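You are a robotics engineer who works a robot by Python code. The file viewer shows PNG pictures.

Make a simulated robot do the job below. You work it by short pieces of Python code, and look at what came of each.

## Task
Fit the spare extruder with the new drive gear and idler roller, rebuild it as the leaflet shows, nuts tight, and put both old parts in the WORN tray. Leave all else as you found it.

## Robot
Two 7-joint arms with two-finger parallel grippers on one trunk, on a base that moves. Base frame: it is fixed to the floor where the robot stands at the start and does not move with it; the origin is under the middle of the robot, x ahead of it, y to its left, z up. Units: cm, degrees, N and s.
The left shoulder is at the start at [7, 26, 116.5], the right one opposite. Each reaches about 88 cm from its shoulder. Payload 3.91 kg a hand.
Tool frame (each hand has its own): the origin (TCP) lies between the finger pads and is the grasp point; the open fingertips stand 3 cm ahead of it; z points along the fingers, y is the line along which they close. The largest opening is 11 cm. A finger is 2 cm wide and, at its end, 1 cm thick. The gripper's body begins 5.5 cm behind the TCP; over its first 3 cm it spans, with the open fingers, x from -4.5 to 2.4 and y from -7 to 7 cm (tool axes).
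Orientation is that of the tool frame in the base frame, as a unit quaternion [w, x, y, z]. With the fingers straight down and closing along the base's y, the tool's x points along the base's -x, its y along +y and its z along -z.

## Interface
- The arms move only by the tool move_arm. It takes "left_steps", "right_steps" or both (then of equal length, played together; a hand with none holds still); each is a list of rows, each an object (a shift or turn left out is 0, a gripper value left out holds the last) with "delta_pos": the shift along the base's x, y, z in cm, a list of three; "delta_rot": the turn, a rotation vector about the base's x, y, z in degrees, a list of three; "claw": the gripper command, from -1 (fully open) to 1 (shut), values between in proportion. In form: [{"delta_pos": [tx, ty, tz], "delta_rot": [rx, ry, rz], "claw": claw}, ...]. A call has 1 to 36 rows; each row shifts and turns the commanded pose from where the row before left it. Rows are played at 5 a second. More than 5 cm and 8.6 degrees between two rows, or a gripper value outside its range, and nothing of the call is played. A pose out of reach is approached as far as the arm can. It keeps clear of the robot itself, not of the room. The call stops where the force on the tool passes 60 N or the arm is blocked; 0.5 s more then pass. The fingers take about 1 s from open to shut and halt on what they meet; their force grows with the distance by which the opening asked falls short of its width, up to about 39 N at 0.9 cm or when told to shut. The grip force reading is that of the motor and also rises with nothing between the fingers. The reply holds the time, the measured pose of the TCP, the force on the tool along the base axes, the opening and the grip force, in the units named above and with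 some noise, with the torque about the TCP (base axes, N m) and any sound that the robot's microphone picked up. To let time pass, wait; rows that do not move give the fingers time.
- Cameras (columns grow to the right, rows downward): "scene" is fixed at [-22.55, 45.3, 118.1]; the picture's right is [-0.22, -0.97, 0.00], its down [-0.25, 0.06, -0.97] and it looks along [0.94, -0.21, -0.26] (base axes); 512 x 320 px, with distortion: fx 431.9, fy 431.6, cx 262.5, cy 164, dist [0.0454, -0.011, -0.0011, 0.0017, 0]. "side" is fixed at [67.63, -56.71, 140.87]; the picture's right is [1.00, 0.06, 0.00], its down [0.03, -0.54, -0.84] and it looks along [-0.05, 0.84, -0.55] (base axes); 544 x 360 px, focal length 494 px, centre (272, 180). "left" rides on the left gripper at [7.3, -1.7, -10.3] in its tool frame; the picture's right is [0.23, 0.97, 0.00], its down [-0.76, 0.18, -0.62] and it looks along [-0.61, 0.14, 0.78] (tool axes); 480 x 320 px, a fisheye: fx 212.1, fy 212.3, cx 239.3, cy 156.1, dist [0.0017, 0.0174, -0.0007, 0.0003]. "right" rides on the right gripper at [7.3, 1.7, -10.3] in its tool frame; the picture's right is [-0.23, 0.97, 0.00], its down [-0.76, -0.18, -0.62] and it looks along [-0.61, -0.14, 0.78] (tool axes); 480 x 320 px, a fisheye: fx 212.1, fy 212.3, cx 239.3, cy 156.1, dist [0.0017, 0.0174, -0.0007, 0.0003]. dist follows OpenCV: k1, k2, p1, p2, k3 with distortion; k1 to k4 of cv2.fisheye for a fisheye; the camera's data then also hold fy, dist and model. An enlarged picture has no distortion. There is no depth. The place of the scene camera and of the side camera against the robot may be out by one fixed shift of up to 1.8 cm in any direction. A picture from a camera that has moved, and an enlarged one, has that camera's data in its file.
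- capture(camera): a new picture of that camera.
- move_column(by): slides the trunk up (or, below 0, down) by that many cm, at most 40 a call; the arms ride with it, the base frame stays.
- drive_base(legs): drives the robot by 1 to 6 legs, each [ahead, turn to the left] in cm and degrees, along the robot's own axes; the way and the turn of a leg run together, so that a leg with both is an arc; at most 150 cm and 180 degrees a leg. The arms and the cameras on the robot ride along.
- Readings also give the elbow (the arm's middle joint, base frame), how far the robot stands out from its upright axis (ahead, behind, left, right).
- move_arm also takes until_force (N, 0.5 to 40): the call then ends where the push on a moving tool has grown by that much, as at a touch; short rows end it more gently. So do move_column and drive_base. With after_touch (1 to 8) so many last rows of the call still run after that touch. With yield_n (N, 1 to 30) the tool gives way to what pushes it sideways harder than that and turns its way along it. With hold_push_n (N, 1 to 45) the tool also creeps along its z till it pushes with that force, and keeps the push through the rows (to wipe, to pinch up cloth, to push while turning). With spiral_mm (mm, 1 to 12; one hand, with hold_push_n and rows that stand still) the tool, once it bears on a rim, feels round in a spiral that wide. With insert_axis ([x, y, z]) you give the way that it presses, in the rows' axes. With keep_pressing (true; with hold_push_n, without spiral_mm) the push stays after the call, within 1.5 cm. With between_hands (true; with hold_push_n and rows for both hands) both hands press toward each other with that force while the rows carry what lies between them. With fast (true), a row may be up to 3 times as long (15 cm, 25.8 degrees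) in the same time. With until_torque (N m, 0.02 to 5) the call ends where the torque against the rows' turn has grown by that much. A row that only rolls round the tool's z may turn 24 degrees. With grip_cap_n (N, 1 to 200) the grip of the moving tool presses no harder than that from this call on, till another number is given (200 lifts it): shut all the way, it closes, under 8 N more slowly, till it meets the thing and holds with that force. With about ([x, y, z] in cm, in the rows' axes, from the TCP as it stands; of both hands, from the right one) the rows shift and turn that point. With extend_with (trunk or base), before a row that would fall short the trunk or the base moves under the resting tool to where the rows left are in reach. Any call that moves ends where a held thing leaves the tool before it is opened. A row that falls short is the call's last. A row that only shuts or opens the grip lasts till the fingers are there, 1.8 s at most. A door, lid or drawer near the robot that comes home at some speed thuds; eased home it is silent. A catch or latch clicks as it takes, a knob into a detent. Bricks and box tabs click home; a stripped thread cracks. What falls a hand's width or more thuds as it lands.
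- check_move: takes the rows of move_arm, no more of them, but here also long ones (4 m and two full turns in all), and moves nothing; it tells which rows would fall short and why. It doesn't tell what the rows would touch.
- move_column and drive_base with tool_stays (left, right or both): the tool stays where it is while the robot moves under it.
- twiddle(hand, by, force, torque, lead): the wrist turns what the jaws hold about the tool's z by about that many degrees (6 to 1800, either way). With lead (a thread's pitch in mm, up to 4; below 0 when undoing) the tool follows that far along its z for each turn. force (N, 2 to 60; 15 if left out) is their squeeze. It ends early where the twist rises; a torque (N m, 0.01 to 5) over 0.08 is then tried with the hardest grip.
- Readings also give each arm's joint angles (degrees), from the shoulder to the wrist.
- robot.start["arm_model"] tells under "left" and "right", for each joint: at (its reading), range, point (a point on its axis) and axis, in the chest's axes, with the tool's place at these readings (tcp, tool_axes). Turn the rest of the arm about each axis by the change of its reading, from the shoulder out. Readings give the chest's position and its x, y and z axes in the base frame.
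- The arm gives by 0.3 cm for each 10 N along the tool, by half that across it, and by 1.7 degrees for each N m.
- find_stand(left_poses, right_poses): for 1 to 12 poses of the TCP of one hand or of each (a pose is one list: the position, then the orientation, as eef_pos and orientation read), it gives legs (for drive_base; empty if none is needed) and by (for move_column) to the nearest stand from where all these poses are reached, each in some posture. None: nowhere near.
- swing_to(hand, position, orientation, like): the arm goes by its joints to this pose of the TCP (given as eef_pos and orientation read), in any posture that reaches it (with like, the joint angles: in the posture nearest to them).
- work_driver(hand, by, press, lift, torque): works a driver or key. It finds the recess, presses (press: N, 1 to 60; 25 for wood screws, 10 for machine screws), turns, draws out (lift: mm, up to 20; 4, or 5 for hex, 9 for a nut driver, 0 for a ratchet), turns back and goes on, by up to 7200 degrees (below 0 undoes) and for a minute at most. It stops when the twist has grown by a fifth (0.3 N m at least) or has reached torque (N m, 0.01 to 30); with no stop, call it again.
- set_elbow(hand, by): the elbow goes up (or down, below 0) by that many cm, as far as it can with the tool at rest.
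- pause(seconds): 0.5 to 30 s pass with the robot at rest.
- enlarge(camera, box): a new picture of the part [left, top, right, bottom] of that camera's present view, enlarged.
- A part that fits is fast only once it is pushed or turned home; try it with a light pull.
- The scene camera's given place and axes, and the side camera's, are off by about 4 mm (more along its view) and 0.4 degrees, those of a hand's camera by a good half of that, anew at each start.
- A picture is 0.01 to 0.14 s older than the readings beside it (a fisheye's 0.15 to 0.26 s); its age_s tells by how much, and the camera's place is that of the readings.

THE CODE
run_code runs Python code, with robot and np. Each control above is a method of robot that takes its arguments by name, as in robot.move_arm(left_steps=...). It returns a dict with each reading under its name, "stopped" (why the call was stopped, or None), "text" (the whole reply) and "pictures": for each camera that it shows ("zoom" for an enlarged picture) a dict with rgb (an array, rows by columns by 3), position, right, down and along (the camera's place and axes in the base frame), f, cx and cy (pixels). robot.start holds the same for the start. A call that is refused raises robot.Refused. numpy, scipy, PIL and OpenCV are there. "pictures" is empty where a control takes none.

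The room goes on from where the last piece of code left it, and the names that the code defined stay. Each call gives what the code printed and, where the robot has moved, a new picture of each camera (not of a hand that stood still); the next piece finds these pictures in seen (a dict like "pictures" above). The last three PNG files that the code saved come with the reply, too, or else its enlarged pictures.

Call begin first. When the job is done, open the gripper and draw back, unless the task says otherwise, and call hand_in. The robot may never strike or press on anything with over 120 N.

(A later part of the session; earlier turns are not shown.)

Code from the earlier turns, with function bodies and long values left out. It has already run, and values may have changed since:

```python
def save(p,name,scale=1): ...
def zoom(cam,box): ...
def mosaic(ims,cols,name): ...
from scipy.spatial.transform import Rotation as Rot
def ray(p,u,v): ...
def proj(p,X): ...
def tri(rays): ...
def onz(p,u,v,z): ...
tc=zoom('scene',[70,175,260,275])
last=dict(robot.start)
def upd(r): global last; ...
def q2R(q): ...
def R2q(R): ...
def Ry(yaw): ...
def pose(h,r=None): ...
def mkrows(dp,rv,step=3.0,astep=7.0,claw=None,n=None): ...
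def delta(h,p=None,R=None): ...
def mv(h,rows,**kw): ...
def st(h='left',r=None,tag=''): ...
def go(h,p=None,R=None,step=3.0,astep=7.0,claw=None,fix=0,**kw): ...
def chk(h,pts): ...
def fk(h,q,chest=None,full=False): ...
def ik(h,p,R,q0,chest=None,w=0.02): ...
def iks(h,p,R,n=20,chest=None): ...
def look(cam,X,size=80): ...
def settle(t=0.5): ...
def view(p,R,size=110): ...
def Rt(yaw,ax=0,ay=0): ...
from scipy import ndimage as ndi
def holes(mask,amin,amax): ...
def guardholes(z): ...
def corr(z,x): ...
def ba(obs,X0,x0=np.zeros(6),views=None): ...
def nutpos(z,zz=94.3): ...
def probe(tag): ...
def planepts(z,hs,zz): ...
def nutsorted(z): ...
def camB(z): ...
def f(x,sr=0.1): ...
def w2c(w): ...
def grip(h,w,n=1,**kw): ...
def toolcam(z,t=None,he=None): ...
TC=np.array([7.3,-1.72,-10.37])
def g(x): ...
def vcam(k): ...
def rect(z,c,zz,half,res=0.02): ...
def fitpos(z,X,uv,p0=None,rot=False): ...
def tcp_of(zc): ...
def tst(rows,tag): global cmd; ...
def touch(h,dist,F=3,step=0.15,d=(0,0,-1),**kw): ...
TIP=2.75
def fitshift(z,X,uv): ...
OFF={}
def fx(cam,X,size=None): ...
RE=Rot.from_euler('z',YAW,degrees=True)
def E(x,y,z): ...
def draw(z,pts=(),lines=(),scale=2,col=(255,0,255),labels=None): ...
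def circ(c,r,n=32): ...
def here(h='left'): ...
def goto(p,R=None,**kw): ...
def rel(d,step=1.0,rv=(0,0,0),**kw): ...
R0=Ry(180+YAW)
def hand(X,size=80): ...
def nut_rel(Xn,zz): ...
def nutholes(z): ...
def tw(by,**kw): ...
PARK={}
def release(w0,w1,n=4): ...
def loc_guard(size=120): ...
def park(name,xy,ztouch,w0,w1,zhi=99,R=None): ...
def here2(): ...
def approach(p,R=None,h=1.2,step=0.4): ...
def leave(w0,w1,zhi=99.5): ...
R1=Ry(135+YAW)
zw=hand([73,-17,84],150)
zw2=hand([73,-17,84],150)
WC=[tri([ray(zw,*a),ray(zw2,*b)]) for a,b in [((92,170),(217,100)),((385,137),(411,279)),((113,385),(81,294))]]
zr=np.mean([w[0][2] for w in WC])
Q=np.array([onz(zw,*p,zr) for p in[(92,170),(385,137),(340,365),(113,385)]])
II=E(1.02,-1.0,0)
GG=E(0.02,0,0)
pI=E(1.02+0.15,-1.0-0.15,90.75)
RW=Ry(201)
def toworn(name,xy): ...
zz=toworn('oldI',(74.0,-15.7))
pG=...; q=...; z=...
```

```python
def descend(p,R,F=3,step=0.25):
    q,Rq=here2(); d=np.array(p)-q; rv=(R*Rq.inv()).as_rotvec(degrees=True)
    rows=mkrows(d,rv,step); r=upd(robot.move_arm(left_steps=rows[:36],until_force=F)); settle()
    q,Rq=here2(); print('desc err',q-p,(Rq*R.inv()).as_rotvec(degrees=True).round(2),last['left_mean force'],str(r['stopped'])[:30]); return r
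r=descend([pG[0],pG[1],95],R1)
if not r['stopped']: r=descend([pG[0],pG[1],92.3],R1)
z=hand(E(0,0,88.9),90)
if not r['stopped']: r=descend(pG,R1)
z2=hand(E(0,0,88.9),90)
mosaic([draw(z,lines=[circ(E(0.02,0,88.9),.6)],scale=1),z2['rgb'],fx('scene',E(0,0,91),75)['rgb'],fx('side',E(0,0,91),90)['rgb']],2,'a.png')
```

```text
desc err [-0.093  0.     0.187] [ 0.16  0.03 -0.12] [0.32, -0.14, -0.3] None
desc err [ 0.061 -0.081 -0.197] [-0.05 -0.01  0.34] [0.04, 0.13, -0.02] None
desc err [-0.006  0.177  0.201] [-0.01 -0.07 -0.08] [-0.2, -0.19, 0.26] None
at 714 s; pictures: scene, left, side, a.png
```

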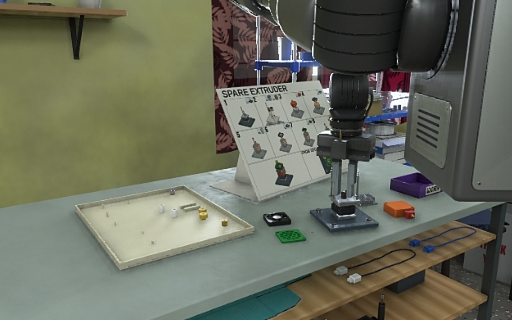

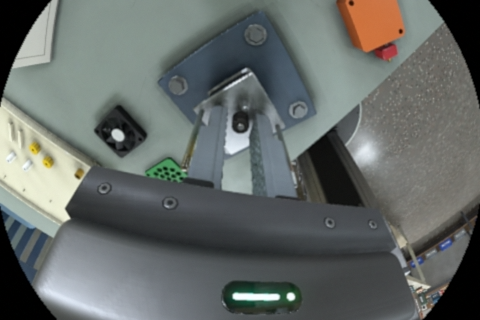

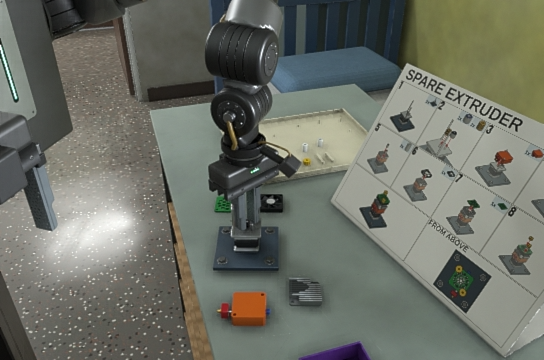

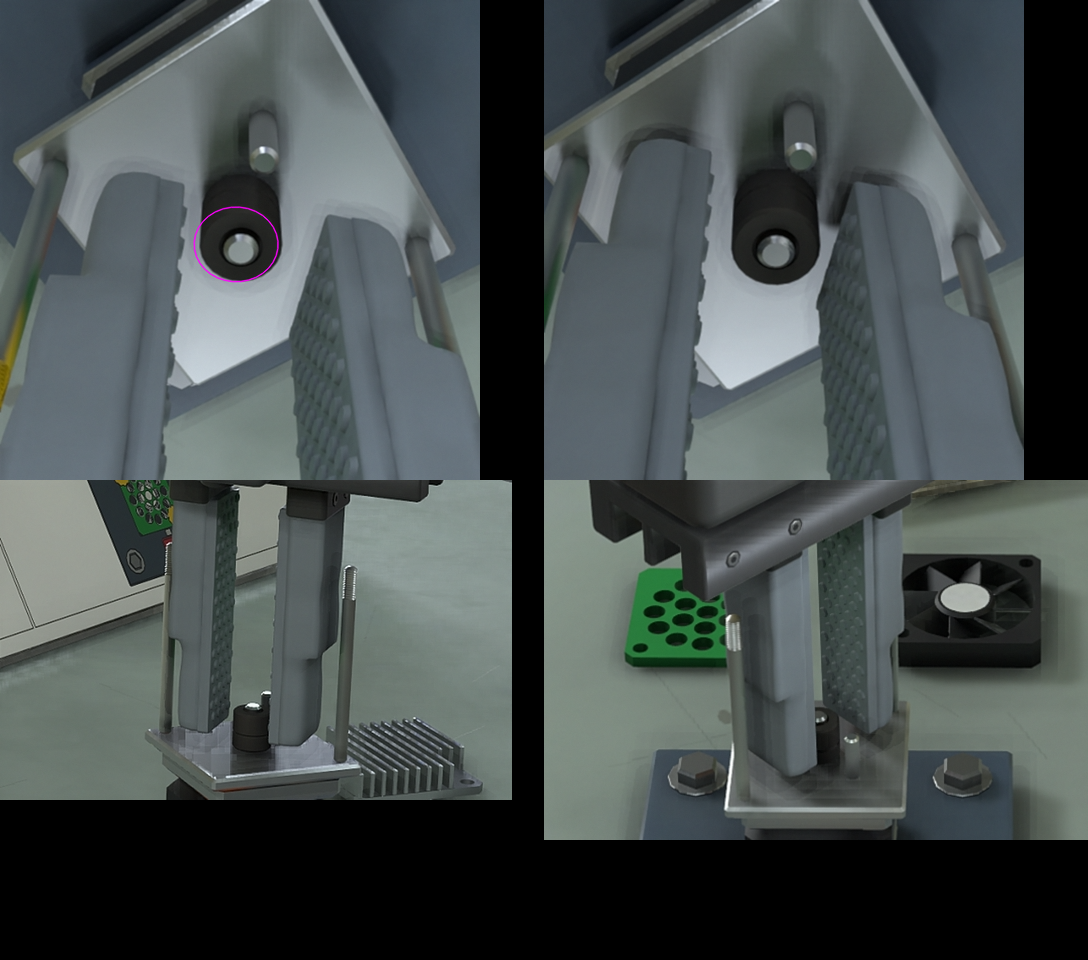

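```python
rel([0,-0.08,-0.1])
r=mv('left',[{'claw':1},{},{}],grip_cap_n=15); st()
if 1.0<last['left_width']<1.3:
    r=touch('left',1.8,4,0.1,d=(0,0,1)); print(r['stopped']); settle(); st()
    a=fx('scene',E(0,0,89.5),50); z=hand(E(0,0,89.5),90)
    if not r['stopped']:
        rel([0,0,6.5],1.0); zz=toworn('oldG',(71.6,-16.3))
        mosaic([z['rgb'],a['rgb']]+([zz['rgb']] if zz is not None else []),2,'a.png')
```

```text
left p [58.32 10.07 90.84] rpy [  0.      0.    137.695] F [-0.5, 0.2, -0.5] T [0.03, 0.0, -0.01] w 1.14 g 17.1 J [108.0, 25.7, -126.8, 126.5, -57.4, -2.9, -23.9]
None
 left p [58.32 10.05 92.45] rpy [  0.      0.    137.695] F [0.3, 0.4, 0.2] T [-0.04, 0.03, 0.01] w 1.14 g 17.5 J [110.3, 26.1, -125.7, 127.5, -58.3, -0.6, -23.1]
 left p [ 71.73 -16.42  87.09] rpy [   0.092   -0.134 -159.021] F [0.5, 0.5, -0.5] T [-0.03, 0.01, 0.03] w 1.14 g 17.6 J [93.9, -16.6, -130.0, 47.0, -59.9, 29.7, 15.2]
stopped in row 24 (l left p [ 71.76 -16.34  85.6 ] rpy [   0.092   -0.134 -159.021] F [-1.1, -0.3, 0.2] T [-0.01, -0.01, -0.01] w 1.14 g 17.0 J [91.2, -17.2, -129.0, 43.7, -61.3, 28.3, 12.5]
at 738 s; pictures: scene, left, side, a.png
```

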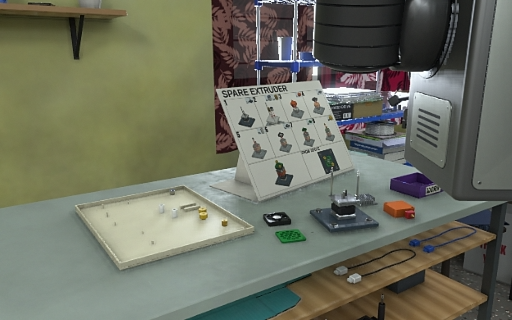

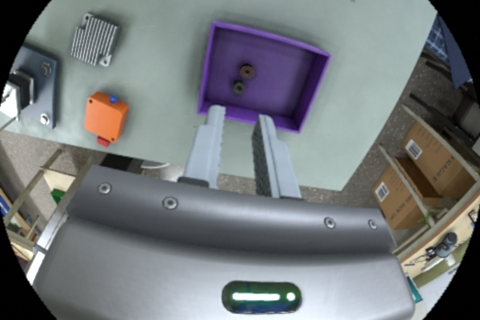

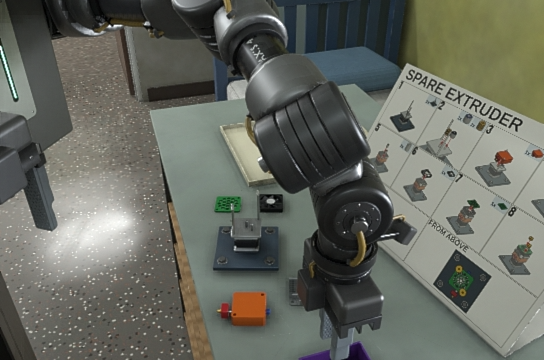

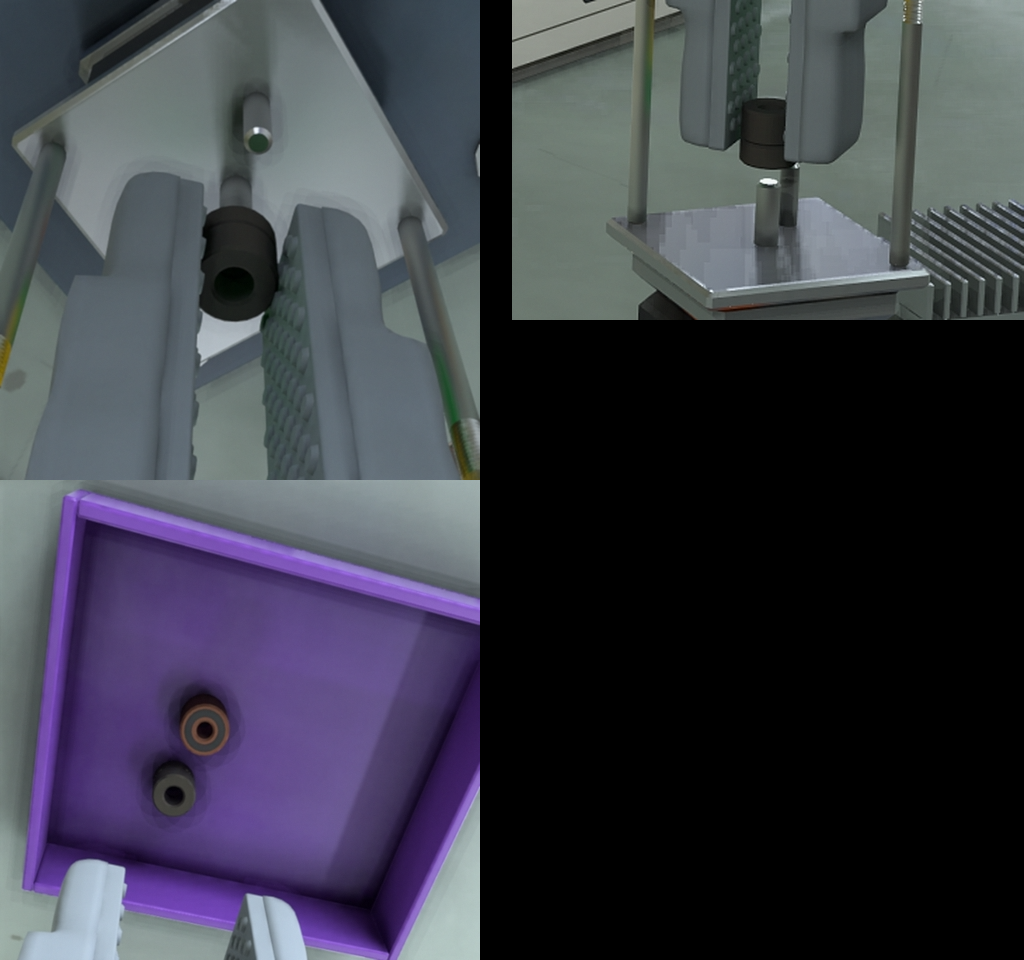

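```python
# filtered estimate of where the command points (true frame)
EST={'p':None,'R':None,'n':0}
_mv_old=mv
def mv(h,rows,**kw):
    r=None
    for i in range(0,len(rows),36):
        part=rows[i:i+36]; r=upd(robot.move_arm(**{h+'_steps':part},**kw))
        if h=='left' and EST['p'] is not None:
            if r['stopped']: EST['p']=None
            else:
                dist=0
                for w in part:
                    d=np.array(w.get('delta_pos',[0,0,0]),float); EST['p']=EST['p']+d; dist+=np.linalg.norm(d)
                    EST['R']=Rot.from_rotvec(w.get('delta_rot',[0,0,0]),degrees=True)*EST['R']
                if dist>8: EST['n']=min(EST['n'],1.5)
        if r['stopped']: print('STOPPED:',r['stopped'][:90]); break
    return r
def touch(h,dist,F=3,step=0.15,d=(0,0,-1),**kw):
    n=min(36,int(np.ceil(dist/step))); rows=[{'delta_pos':(np.array(d)*dist/n).tolist()}]*n
    return mv(h,rows,until_force=F,**kw)
def obs(q=None,Rq=None):
    if q is None: q,Rq=here2()
    if EST['p'] is None or np.linalg.norm(EST['p']-q)>0.45: EST.update(p=q.copy(),R=Rq,n=1); return q,Rq
    EST['n']=min(EST['n']+1,5); g=1/EST['n']
    EST['p']=EST['p']+g*(q-EST['p']); EST['R']=Rot.from_rotvec(g*(Rq*EST['R'].inv()).as_rotvec())*EST['R']
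    return q,Rq
def to(p,R,step=2.0,astep=7,F=None,quiet=False):
    if EST['p'] is None: obs()
    d=np.array(p,float)-EST['p']; rv=(R*EST['R'].inv()).as_rotvec(degrees=True)
    r=mv('left',mkrows(d,rv,step,astep),**({'until_force':F} if F else {})); settle(); q,Rq=obs()
    if not quiet: print('to',np.array(p),'err',q-p,(Rq*R.inv()).as_rotvec(degrees=True).round(2),'F',last['left_mean force'])
    return r
goto([66,-6,99],R0); goto([60,20,100],R0); 
GN=np.array([60.6,35.5,83.9])
to([60.6,33.5,93],R0); grip('left',2.6)
to([60.6,35.5,90],R0); g1=hand(GN,60)
to([60.6,35.5,90],Ry(250)); g2=hand(GN,60)
to([60.6,35.5,90],Ry(110)); g3=hand(GN,60); st()
to([60.6,35.5,89],R0); g4=hand(GN,60)
mosaic([g['rgb'] for g in(g1,g2,g3,g4)],2,'a.png')
```

```text
to [60.6 33.5 93. ] err [ 0.102  0.14  -0.018] [ 0.29  0.11 -0.3 ] F [0.18, 0.17, -0.05]
to [60.6 35.5 90. ] err [-0.045 -0.096  0.057] [0.33 0.2  0.32] F [0.16, 0.0, -0.37]
to [60.6 35.5 90. ] err [0.083 0.048 0.063] [-0.1   0.21 -0.12] F [-0.17, -0.09, -0.15]
to [60.6 35.5 90. ] err [0.137 0.069 0.085] [ 0.2  -0.01  0.13] F [-0.08, 0.13, 0.26]
 left p [60.71 35.46 90.06] rpy [  0.     0.   110.11] F [-0.2, 0.3, -0.5] T [-0.05, -0.01, -0.02] w 2.58 g 0.1 J [111.8, 70.2, -128.8, 122.2, -70.9, -3.4, -97.2]
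to [60.6 35.5 89. ] err [0.107 0.008 0.091] [-0.09  0.3  -0.17] F [0.07, 0.43, -0.15]
at 758 s; pictures: scene, left, side, a.png
```

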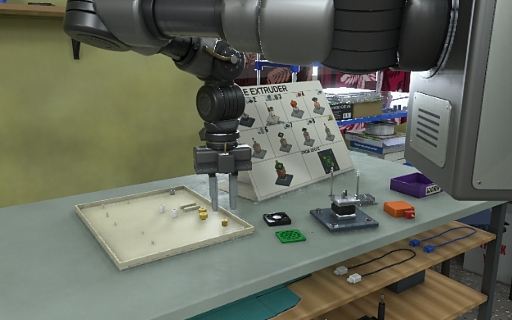

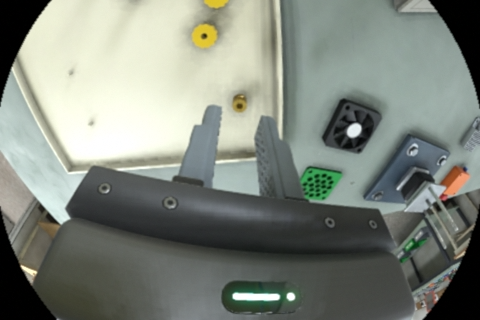

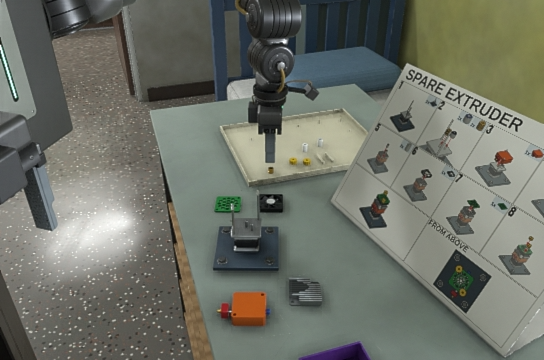

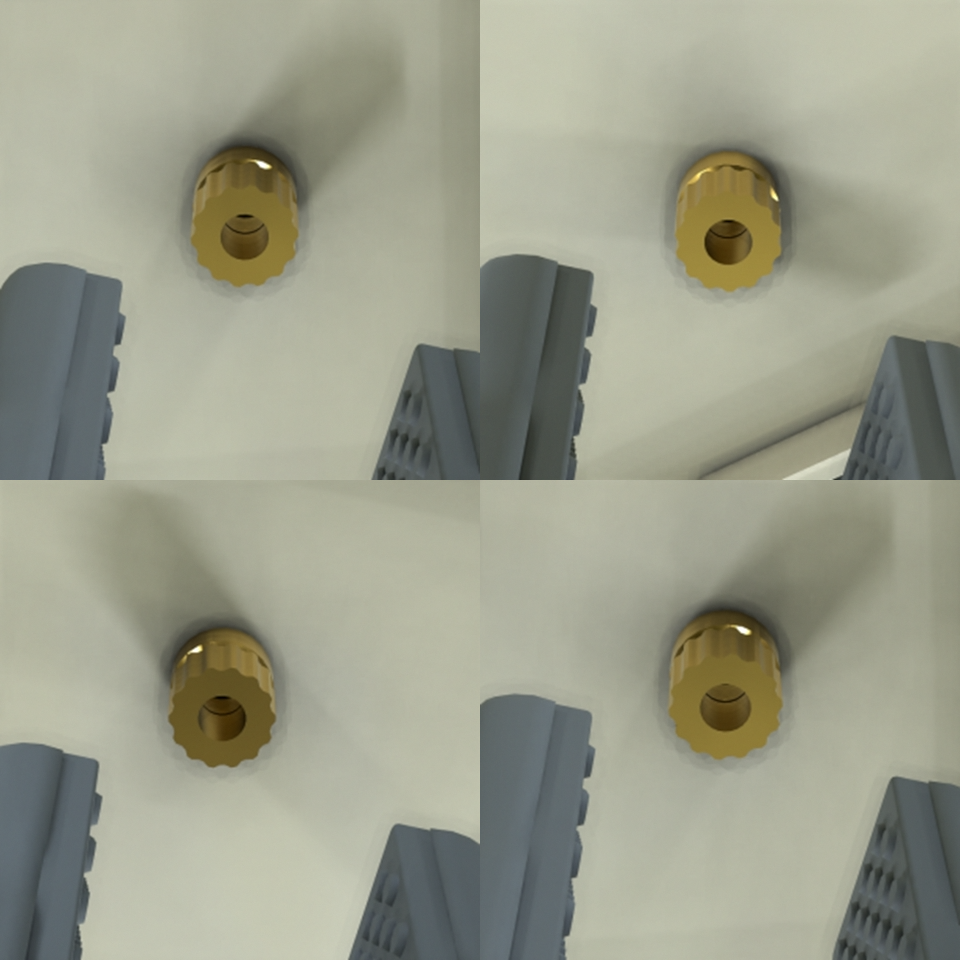

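```python
GN,e=tri([ray(g,*p) for g,p in zip((g1,g2,g3,g4),[(244.5,237),(248.5,242.5),(222,239),(246,228)])]); print(GN,np.round(e,3))
grip('left',2.2)
to([GN[0],GN[1],87.2],R0,step=1); to([GN[0],GN[1],GN[2]-0.85+TIP],R0,step=0.4,F=3)
g5=hand(GN,60)
r=mv('left',[{'claw':1},{},{}],grip_cap_n=15); st(); g6=hand(GN,60); zg_=here2()[0]; print(zg_)
r=touch('left',1.5,4,0.1,d=(0,0,1)); settle(); st(); obs()
g7=hand(GN+[0,0,1.5],60)
mosaic([g5['rgb'],g6['rgb'],g7['rgb'],fx('scene',GN+[0,0,.5],40)['rgb']],2,'a.png')
```

```text
[60.762 35.505 83.917] [0.034 0.074 0.067 0.064]
to [60.762 35.505 87.2  ] err [0.112 0.07  0.096] [-0.09  0.23 -0.14] F [-0.13, -0.02, 0.15]
to [60.762 35.505 85.817] err [-0.019 -0.018  0.157] [-0.21  0.41 -0.1 ] F [-0.03, 0.07, -0.29]
 left p [60.7  35.41 85.92] rpy [  -0.115    0.003 -177.25 ] F [-0.6, 0.8, 1.3] T [-0.01, 0.0, -0.04] w 1.12 g 14.4 J [98.2, 70.1, -121.2, 118.4, -67.9, -8.4, -27.5]
[60.801 35.512 85.937]
 left p [60.72 35.51 87.41] rpy [  -0.115    0.003 -177.136] F [1.3, -0.2, 0.0] T [0.0, 0.01, -0.02] w 1.12 g 14.5 J [100.2, 70.8, -120.2, 119.6, -70.4, -7.0, -26.7]
at 767 s; pictures: scene, left, side, a.png
```

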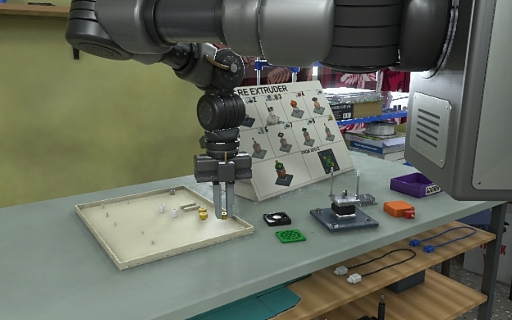

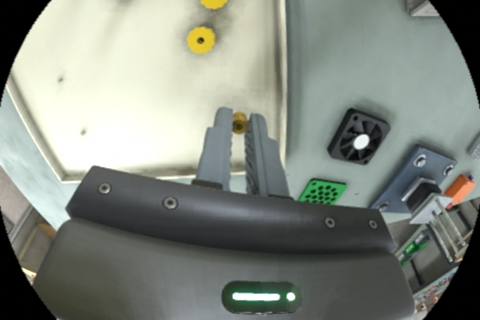

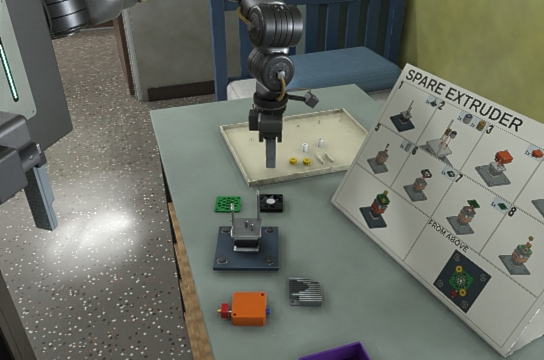

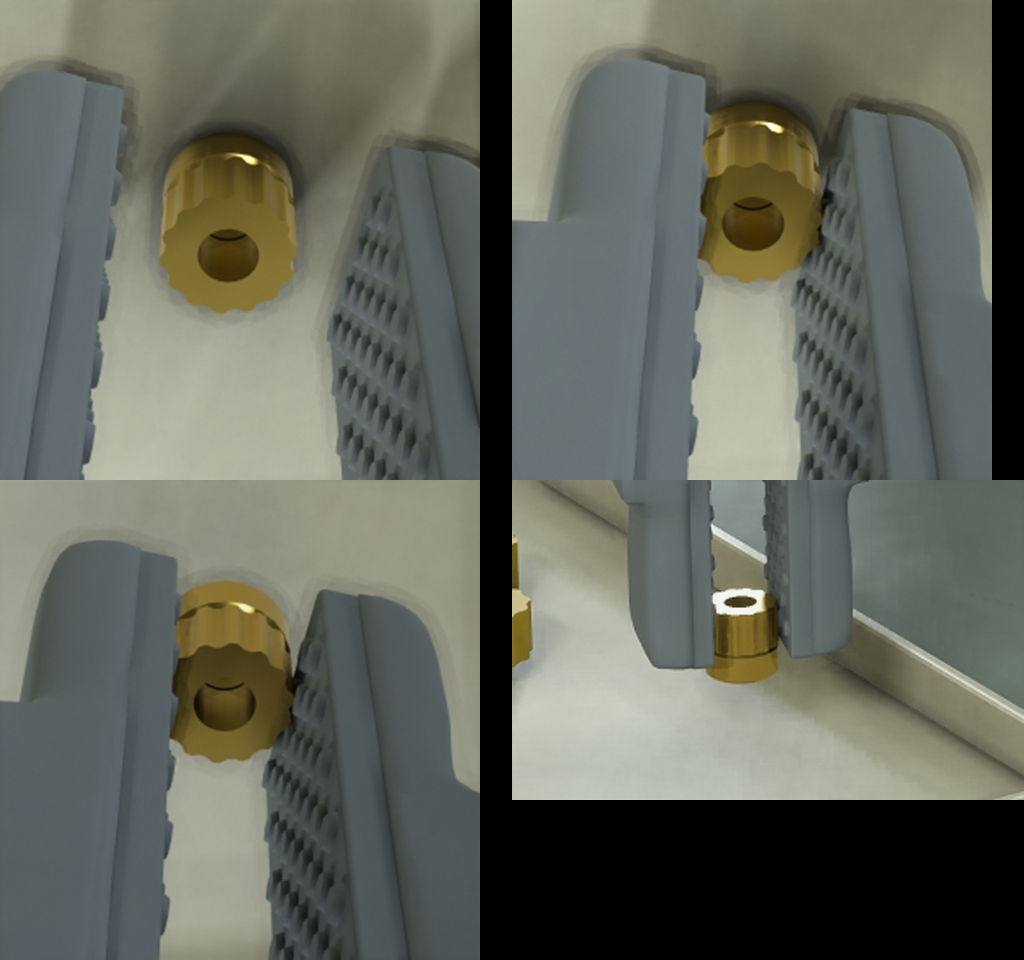

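```python
def intool(z,u,v,zt):
    c=toolcam(z,TC); return onz(c,u,v,zt)
print(intool(g7,225.5,226,2.0),intool(g6,241,223,2.0))
hg=intool(g7,225.5,226,2.0)
rel([0,0,3]); to([60,25,99.5],R1,quiet=True)
SH=E(0.02,0,89.0)
def above(target,hin,zb,R,gap):
    # TCP pose so that the held point (hin x,y; bottom at tool z = zb) is gap above target
    return np.array(target)+[0,0,gap]-R.apply([hin[0],hin[1],zb])
to(above(SH,hg,3.2,R1,7.0),R1); to(above(SH,hg,3.2,R1,3.5),R1,step=.5,F=3); to(above(SH,hg,3.2,R1,1.5),R1,step=.4,F=3); to(above(SH,hg,3.2,R1,0.35),R1,step=.2,F=3)
def views(X,hs=70,ss=28,ds=30):
    return hand(X,hs),fx('scene',X,ss),fx('side',X,ds)
h_,a,b=views(SH+[0,0,.3])
vert=lambda P,z0,z1:[[P[0],P[1],z0],[P[0],P[1],z1]]
mosaic([h_['rgb'],draw(a,lines=[vert(SH,88,91)],scale=1),draw(b,lines=[vert(SH,88,91)],scale=1)],2,'a.png')
```

```text
[ 0.053 -0.007  2.   ] [ 0.075 -0.018  2.   ]
to [58.217 10.149 99.2  ] err [0.044 0.036 0.017] [-0.18 -0.22  0.18] F [-0.28, -0.17, -0.12]
to [58.217 10.149 95.7  ] err [ 0.063 -0.084  0.001] [-0.19 -0.15  0.17] F [0.31, 0.52, -0.26]
to [58.217 10.149 93.7  ] err [ 0.053 -0.056  0.06 ] [-0.07  0.29 -0.3 ] F [0.54, -0.14, -0.59]
to [58.217 10.149 92.55 ] err [-0.09  -0.175  0.052] [-0.02  0.31 -0.25] F [-0.11, 0.04, -0.24]
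at 780 s; pictures: scene, left, side, a.png
```

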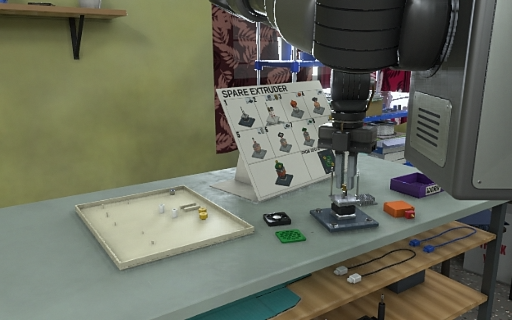

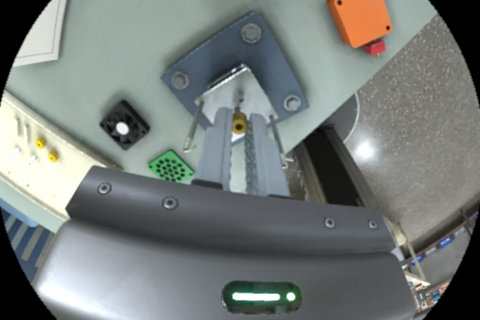

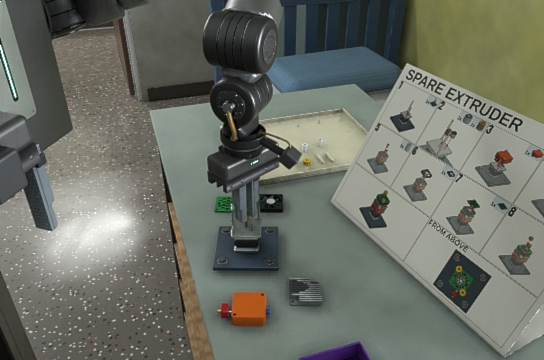

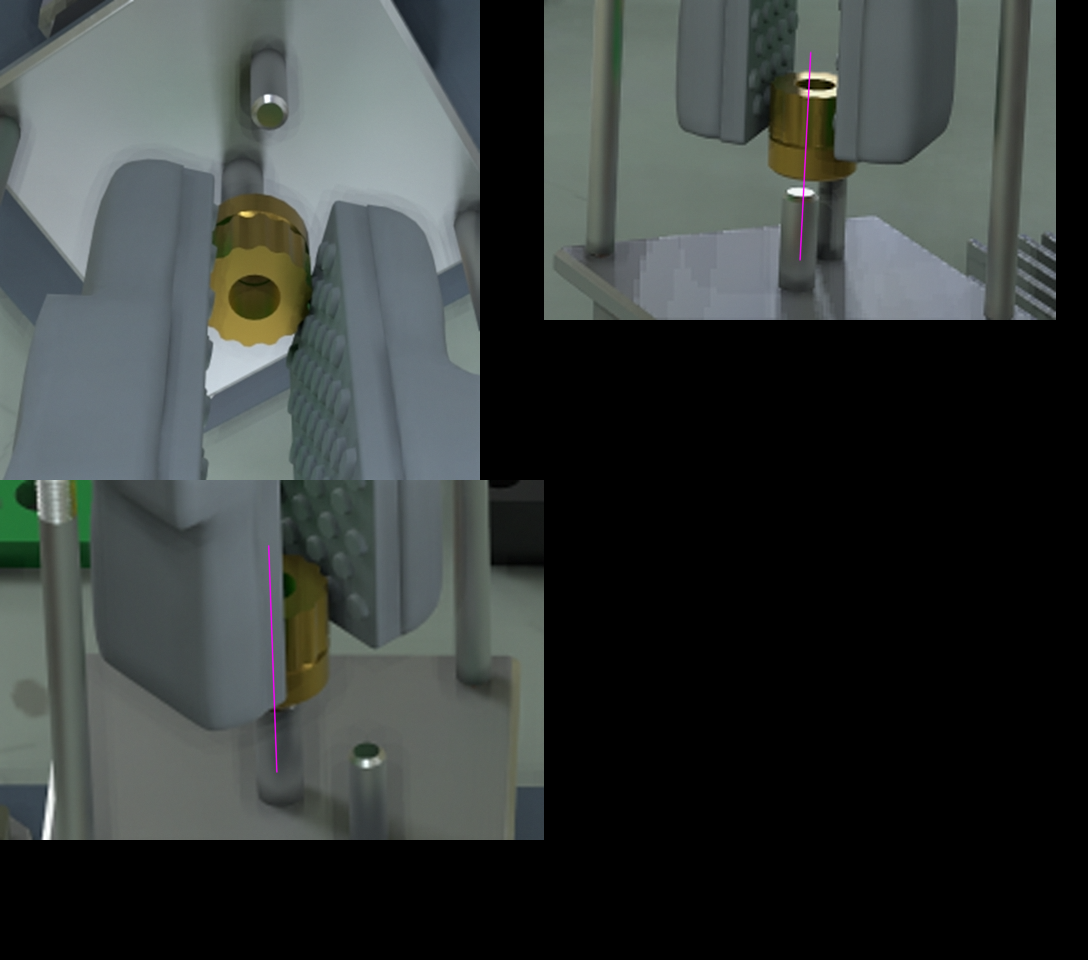

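```python
def pinrel(z,u,v,zpin=89.0):
    p,R=tcp_of(z); P=onz(z,u,v,zpin); sh=P-RE.apply([1.01,-0.99,0]); return (p+R.apply([hg[0],hg[1],3.2]))-sh
print(pinrel(h_,269.5,113.5))
rel([0.0,0.15,-0.1]); settle(); obs()
h_,a,b=views(SH+[0,0,.3])
mosaic([h_['rgb'],draw(a,lines=[vert(SH,88,91)],scale=1),draw(b,lines=[vert(SH,88,91)],scale=1)],2,'a.png')
```

```text
[-0.005 -0.165  0.404]
at 781 s; pictures: scene, side, a.png
```

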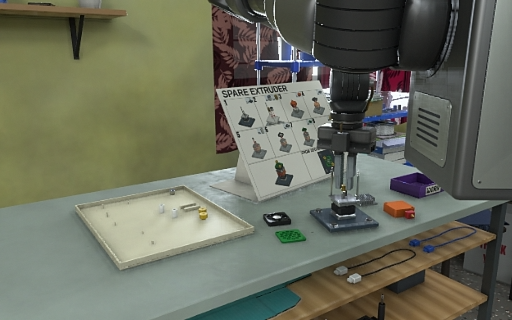

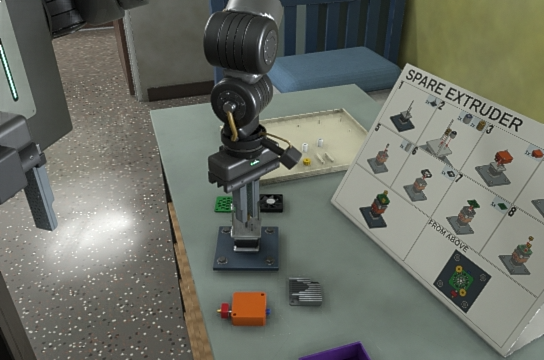

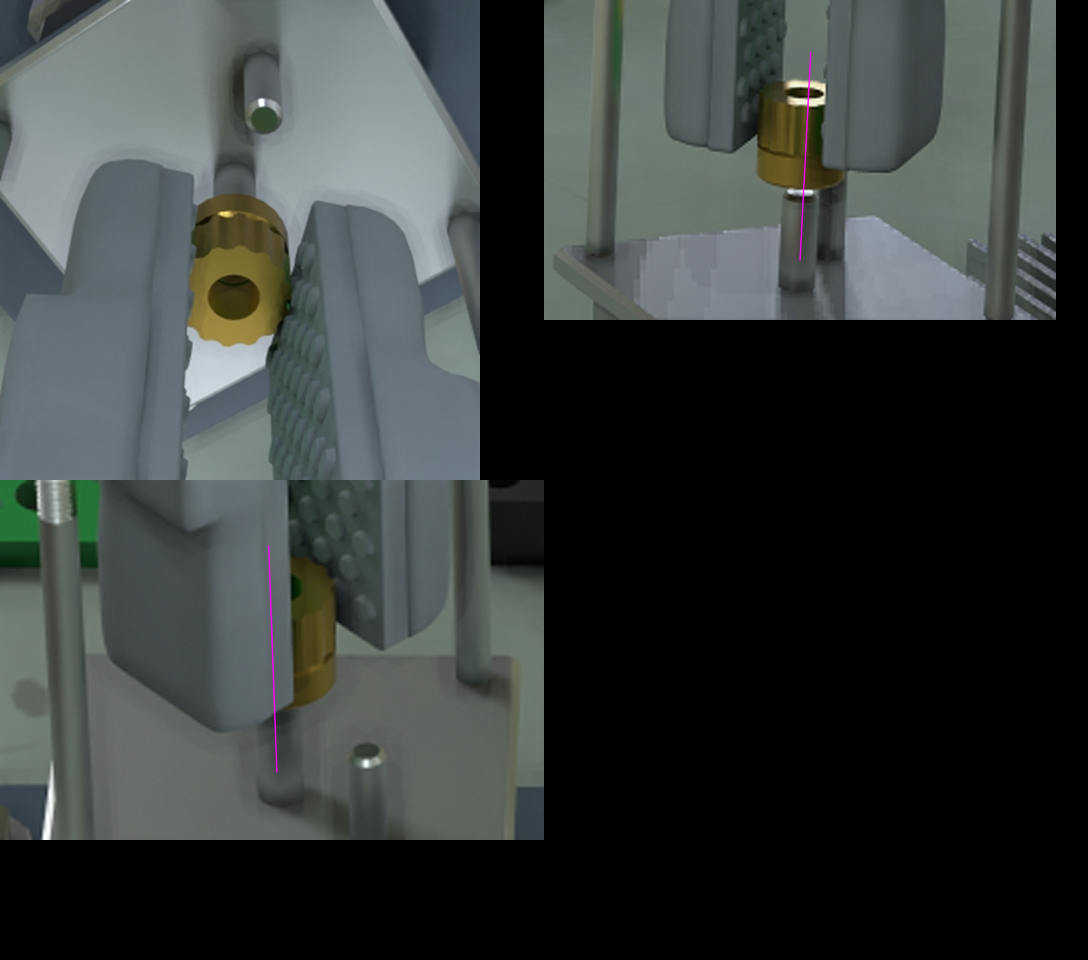

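```python
print(pinrel(h_,264,120))
def insert(dist,F=4,step=0.08,dx=(0,0)):
    n=min(36,int(np.ceil(dist/step))); rows=[{'delta_pos':[0,0,-dist/n]} for i in range(n)]
    rows[0]={'delta_pos':[dx[0],dx[1],-dist/n]}
    r=mv('left',rows,until_force=F); settle(); q,Rq=obs(); print('at',q,'F',last['left_mean force'],'T',last['left_wrist_torque'],'w',last['left_width']); return r
r=insert(1.9,4,0.06,dx=(-0.03,0.0))
h_,a,b=views(SH+[0,0,-.3])
mosaic([h_['rgb'],a['rgb'],b['rgb']],2,'a.png')
```

```text
[ 0.072 -0.028  0.239]
STOPPED: stopped in row 10 (left hand): the force on the tool changed by as much as was asked; the 
at [58.243 10.204 92.108] F [-0.62, -0.39, 0.15] T [-0.02, 0.02, -0.03] w 1.11
at 784 s; pictures: scene, left, side, a.png
```

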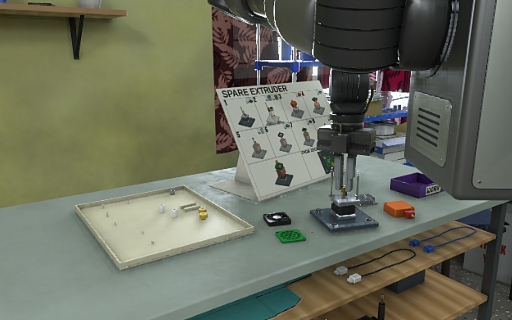

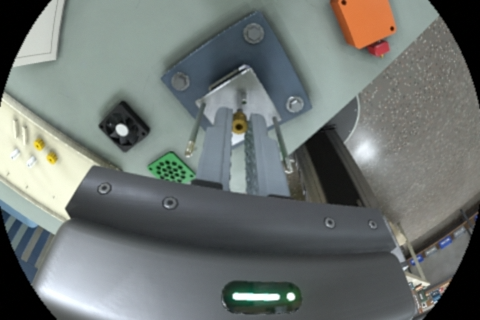

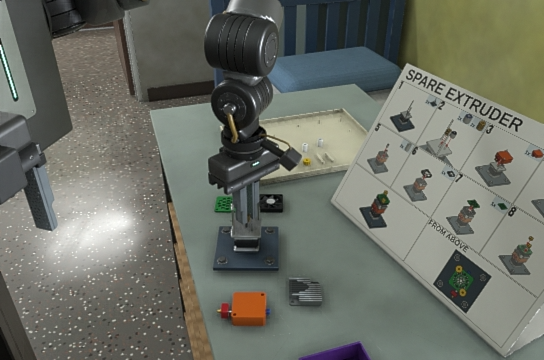

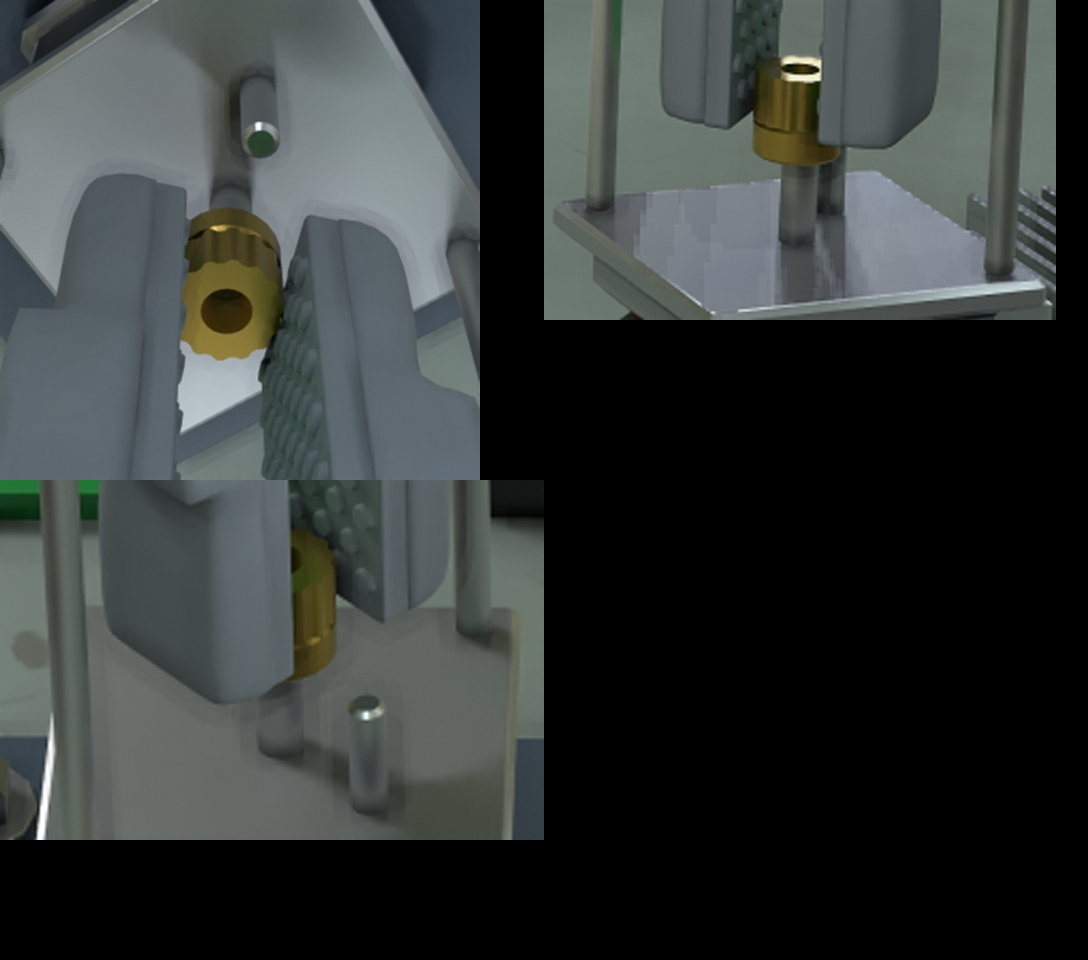

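```python
mv('left',[{'delta_pos':[-0.05,-0.05,0]},{}])
r=insert(1.5,5,0.05)
h_,a,b=views(SH+[0,0,-.3])
mosaic([h_['rgb'],a['rgb'],b['rgb']],2,'a.png')
```

```text
STOPPED: stopped in row 27 (left hand): the force on the tool changed by as much as was asked; the 
at [58.205 10.121 90.904] F [-0.28, -0.19, 0.6] T [0.0, -0.02, -0.02] w 1.11
at 791 s; pictures: scene, left, side, a.png
```

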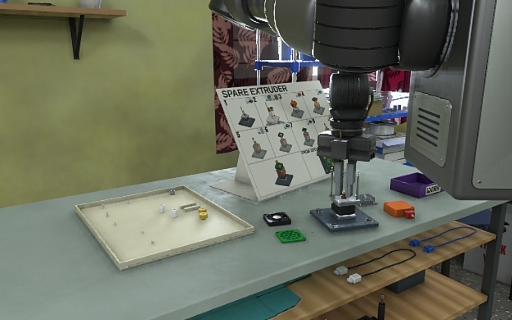

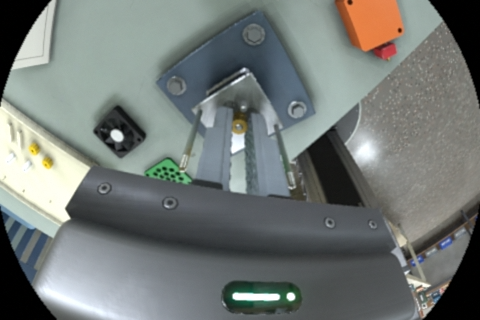

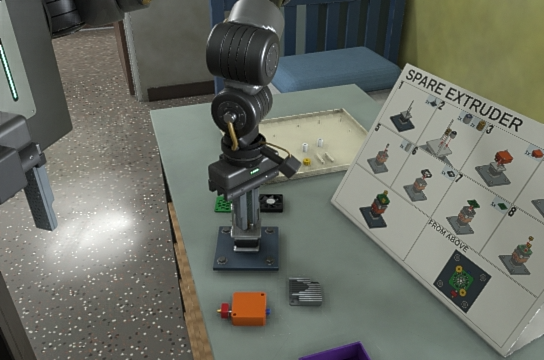

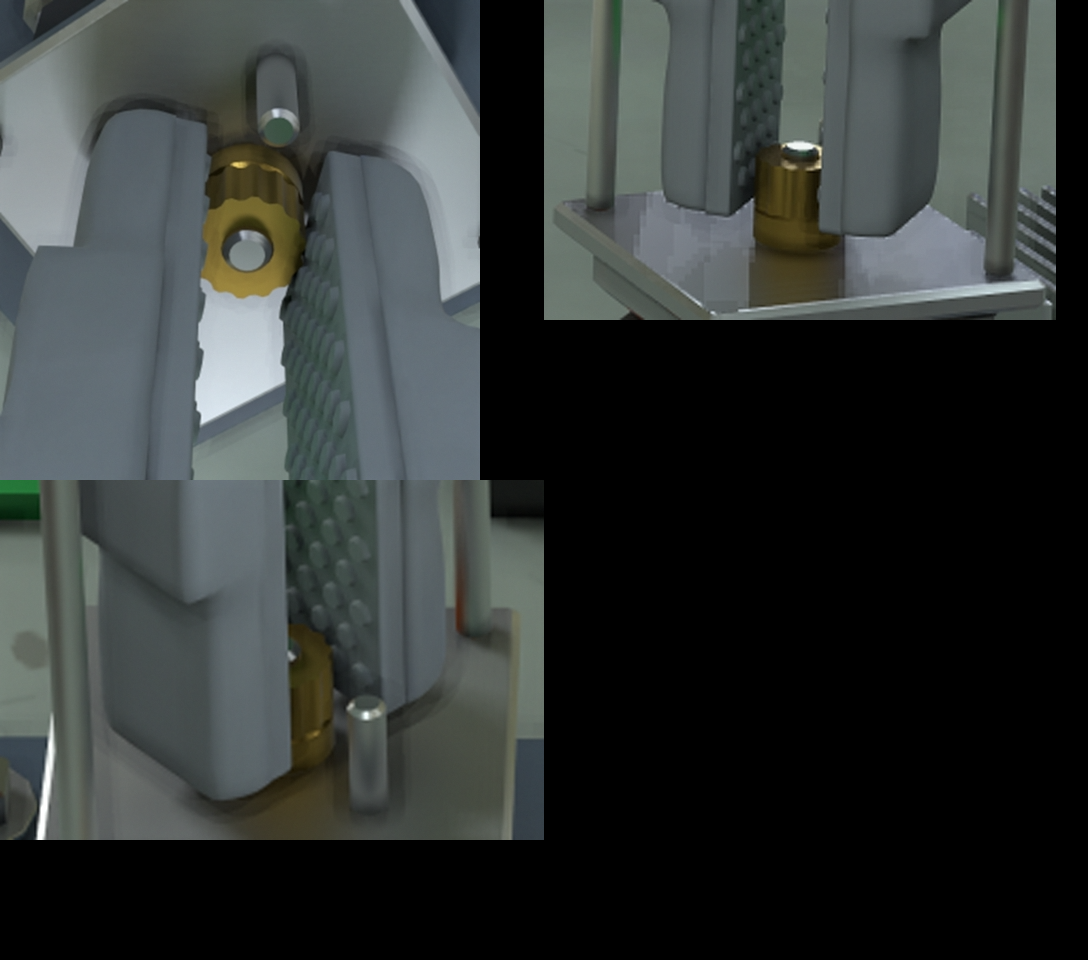

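```python
grip('left',1.7); r=touch('left',6.6,4,0.3,d=(0,0,1)); rel([0,0,2]); settle(); a=fx('scene',SH,40)
c=dict(tc); c['position']=c['position']+OFF['scene']; IN=onz(c,274,66,83.72); print(IN)
cc=chk('left',[([66,30,99],R0),([IN[0]-6,IN[1]-1,95],R0),([IN[0],IN[1],91],R0),([IN[0],IN[1],85.6],R0)])
if 'every row' in cc['text']:
    to([66,30,99],R0,step=3,quiet=True); to([IN[0]-6,IN[1]-1,95],R0,step=3,quiet=True); grip('left',2.6); to([IN[0],IN[1],91],R0); st()
    i1=hand(IN,100)
    mosaic([i1['rgb'],a['rgb']],2,'a.png')
```

```text
[83.445 45.987 83.72 ]
every row is in reach
to [83.445 45.987 91.   ] err [ 0.079 -0.27  -0.066] [0.01 0.07 0.15] F [-0.42, -0.51, -0.21]
 left p [83.44 45.61 90.88] rpy [   0.115   -0.003 -177.021] F [-0.2, -0.3, 0.0] T [0.0, 0.03, -0.02] w 2.59 g 0.1 J [96.8, 44.3, -131.1, 41.7, -67.6, 29.8, -71.7]
at 805 s; pictures: scene, left, side, a.png
```

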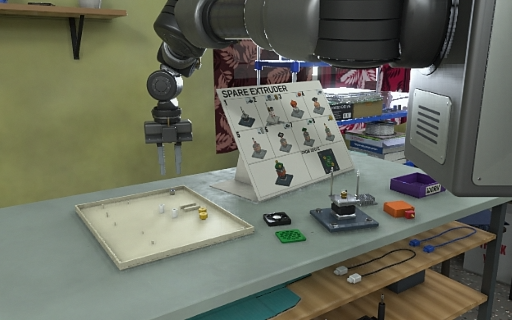

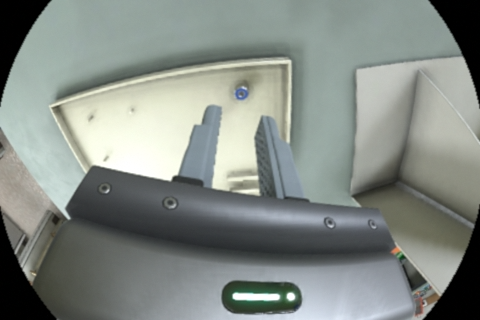

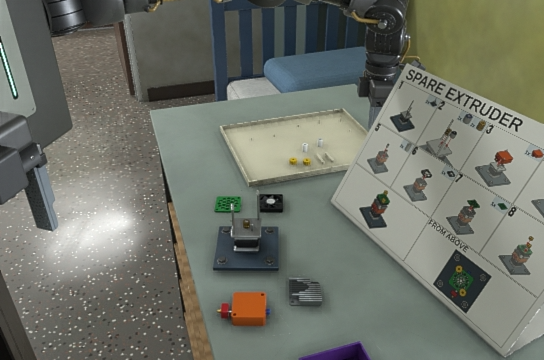

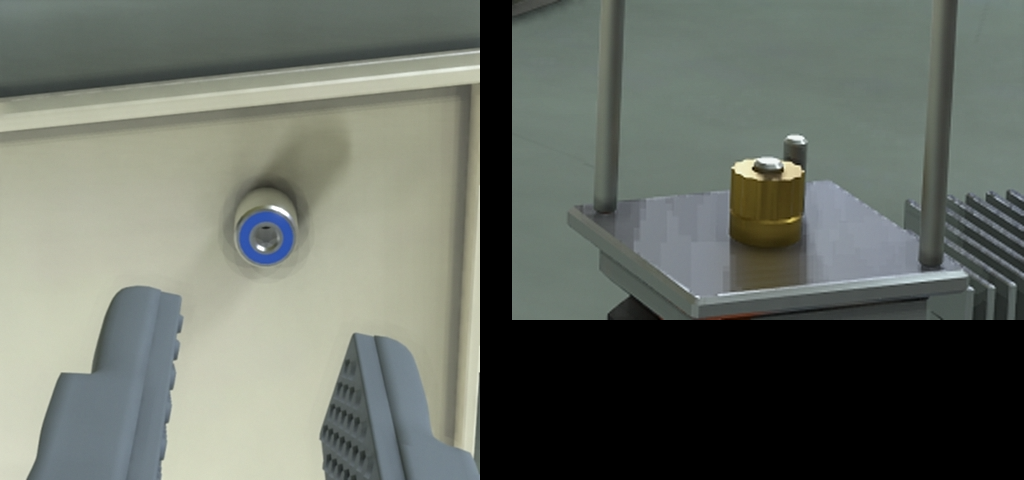

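```python
def blue(z):
    im=z['rgb'].astype(float); m=(im[...,2]>im[...,0]*1.5+10)&(im[...,2]>im[...,1]*1.25)
    lab,n=ndi.label(m); k=np.argmax(ndi.sum(m,lab,range(1,n+1)))+1
    f=ndi.binary_fill_holes(lab==k); yy,xx=np.nonzero(f); return xx.mean(),yy.mean(),f.sum()
IN=onz(i1,*blue(i1)[:2],83.72); print(IN)
to([IN[0],IN[1],89],Ry(250)); i2=hand(IN,70)
to([IN[0],IN[1],89],R0); i3=hand(IN,70)
X,e=tri([ray(i,*blue(i)[:2]) for i in(i1,i2,i3)]); print(X,e)
IN=np.mean([onz(i,*blue(i)[:2],83.72) for i in(i1,i2,i3)],0); print(IN)
to([IN[0]+.25,IN[1],87.2],R0,step=1); grip('left',2.3)
i4=hand(IN,70); d=onz(i4,*blue(i4)[:2],83.72)-tcp_of(i4)[0]; print(d)
to([IN[0]+.25,IN[1],85.75],R0,step=.3,F=3); i5=hand(IN,70); d=onz(i5,*blue(i5)[:2],83.72)-tcp_of(i5)[0]; print(d); st()
mosaic([i2['rgb'],i5['rgb']],2,'a.png')
```

```text
[83.978 45.644 83.72 ]
to [83.978 45.644 89.   ] err [-0.064 -0.038 -0.046] [-0.21  0.01  0.08] F [-0.32, -0.38, 0.15]
to [83.978 45.644 89.   ] err [ 0.005 -0.048 -0.049] [0.04 0.18 0.12] F [-0.14, -0.21, 0.28]
[83.911 45.631 83.775] [0.08388875531649513, 0.017372830216150284, 0.06756149876262377]
[83.893 45.617 83.72 ]
to [84.143 45.617 87.2  ] err [ 0.01  -0.025 -0.077] [0.01 0.06 0.05] F [-0.12, 0.35, -0.23]
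[-0.2    0.025 -3.387]
to [84.143 45.617 85.75 ] err [-0.067  0.091 -0.1  ] [-0.05  0.14  0.11] F [0.12, 0.16, -0.2]
[-0.252 -0.006 -1.93 ]
 left p [84.01 45.64 85.65] rpy [  -0.003   -0.115 -177.136] F [0.2, 0.2, -0.4] T [-0.03, 0.02, 0.0] w 2.32 g 0.0 J [89.4, 40.4, -134.8, 34.5, -60.0, 35.5, -69.2]
at 815 s; pictures: scene, left, side, a.png
```

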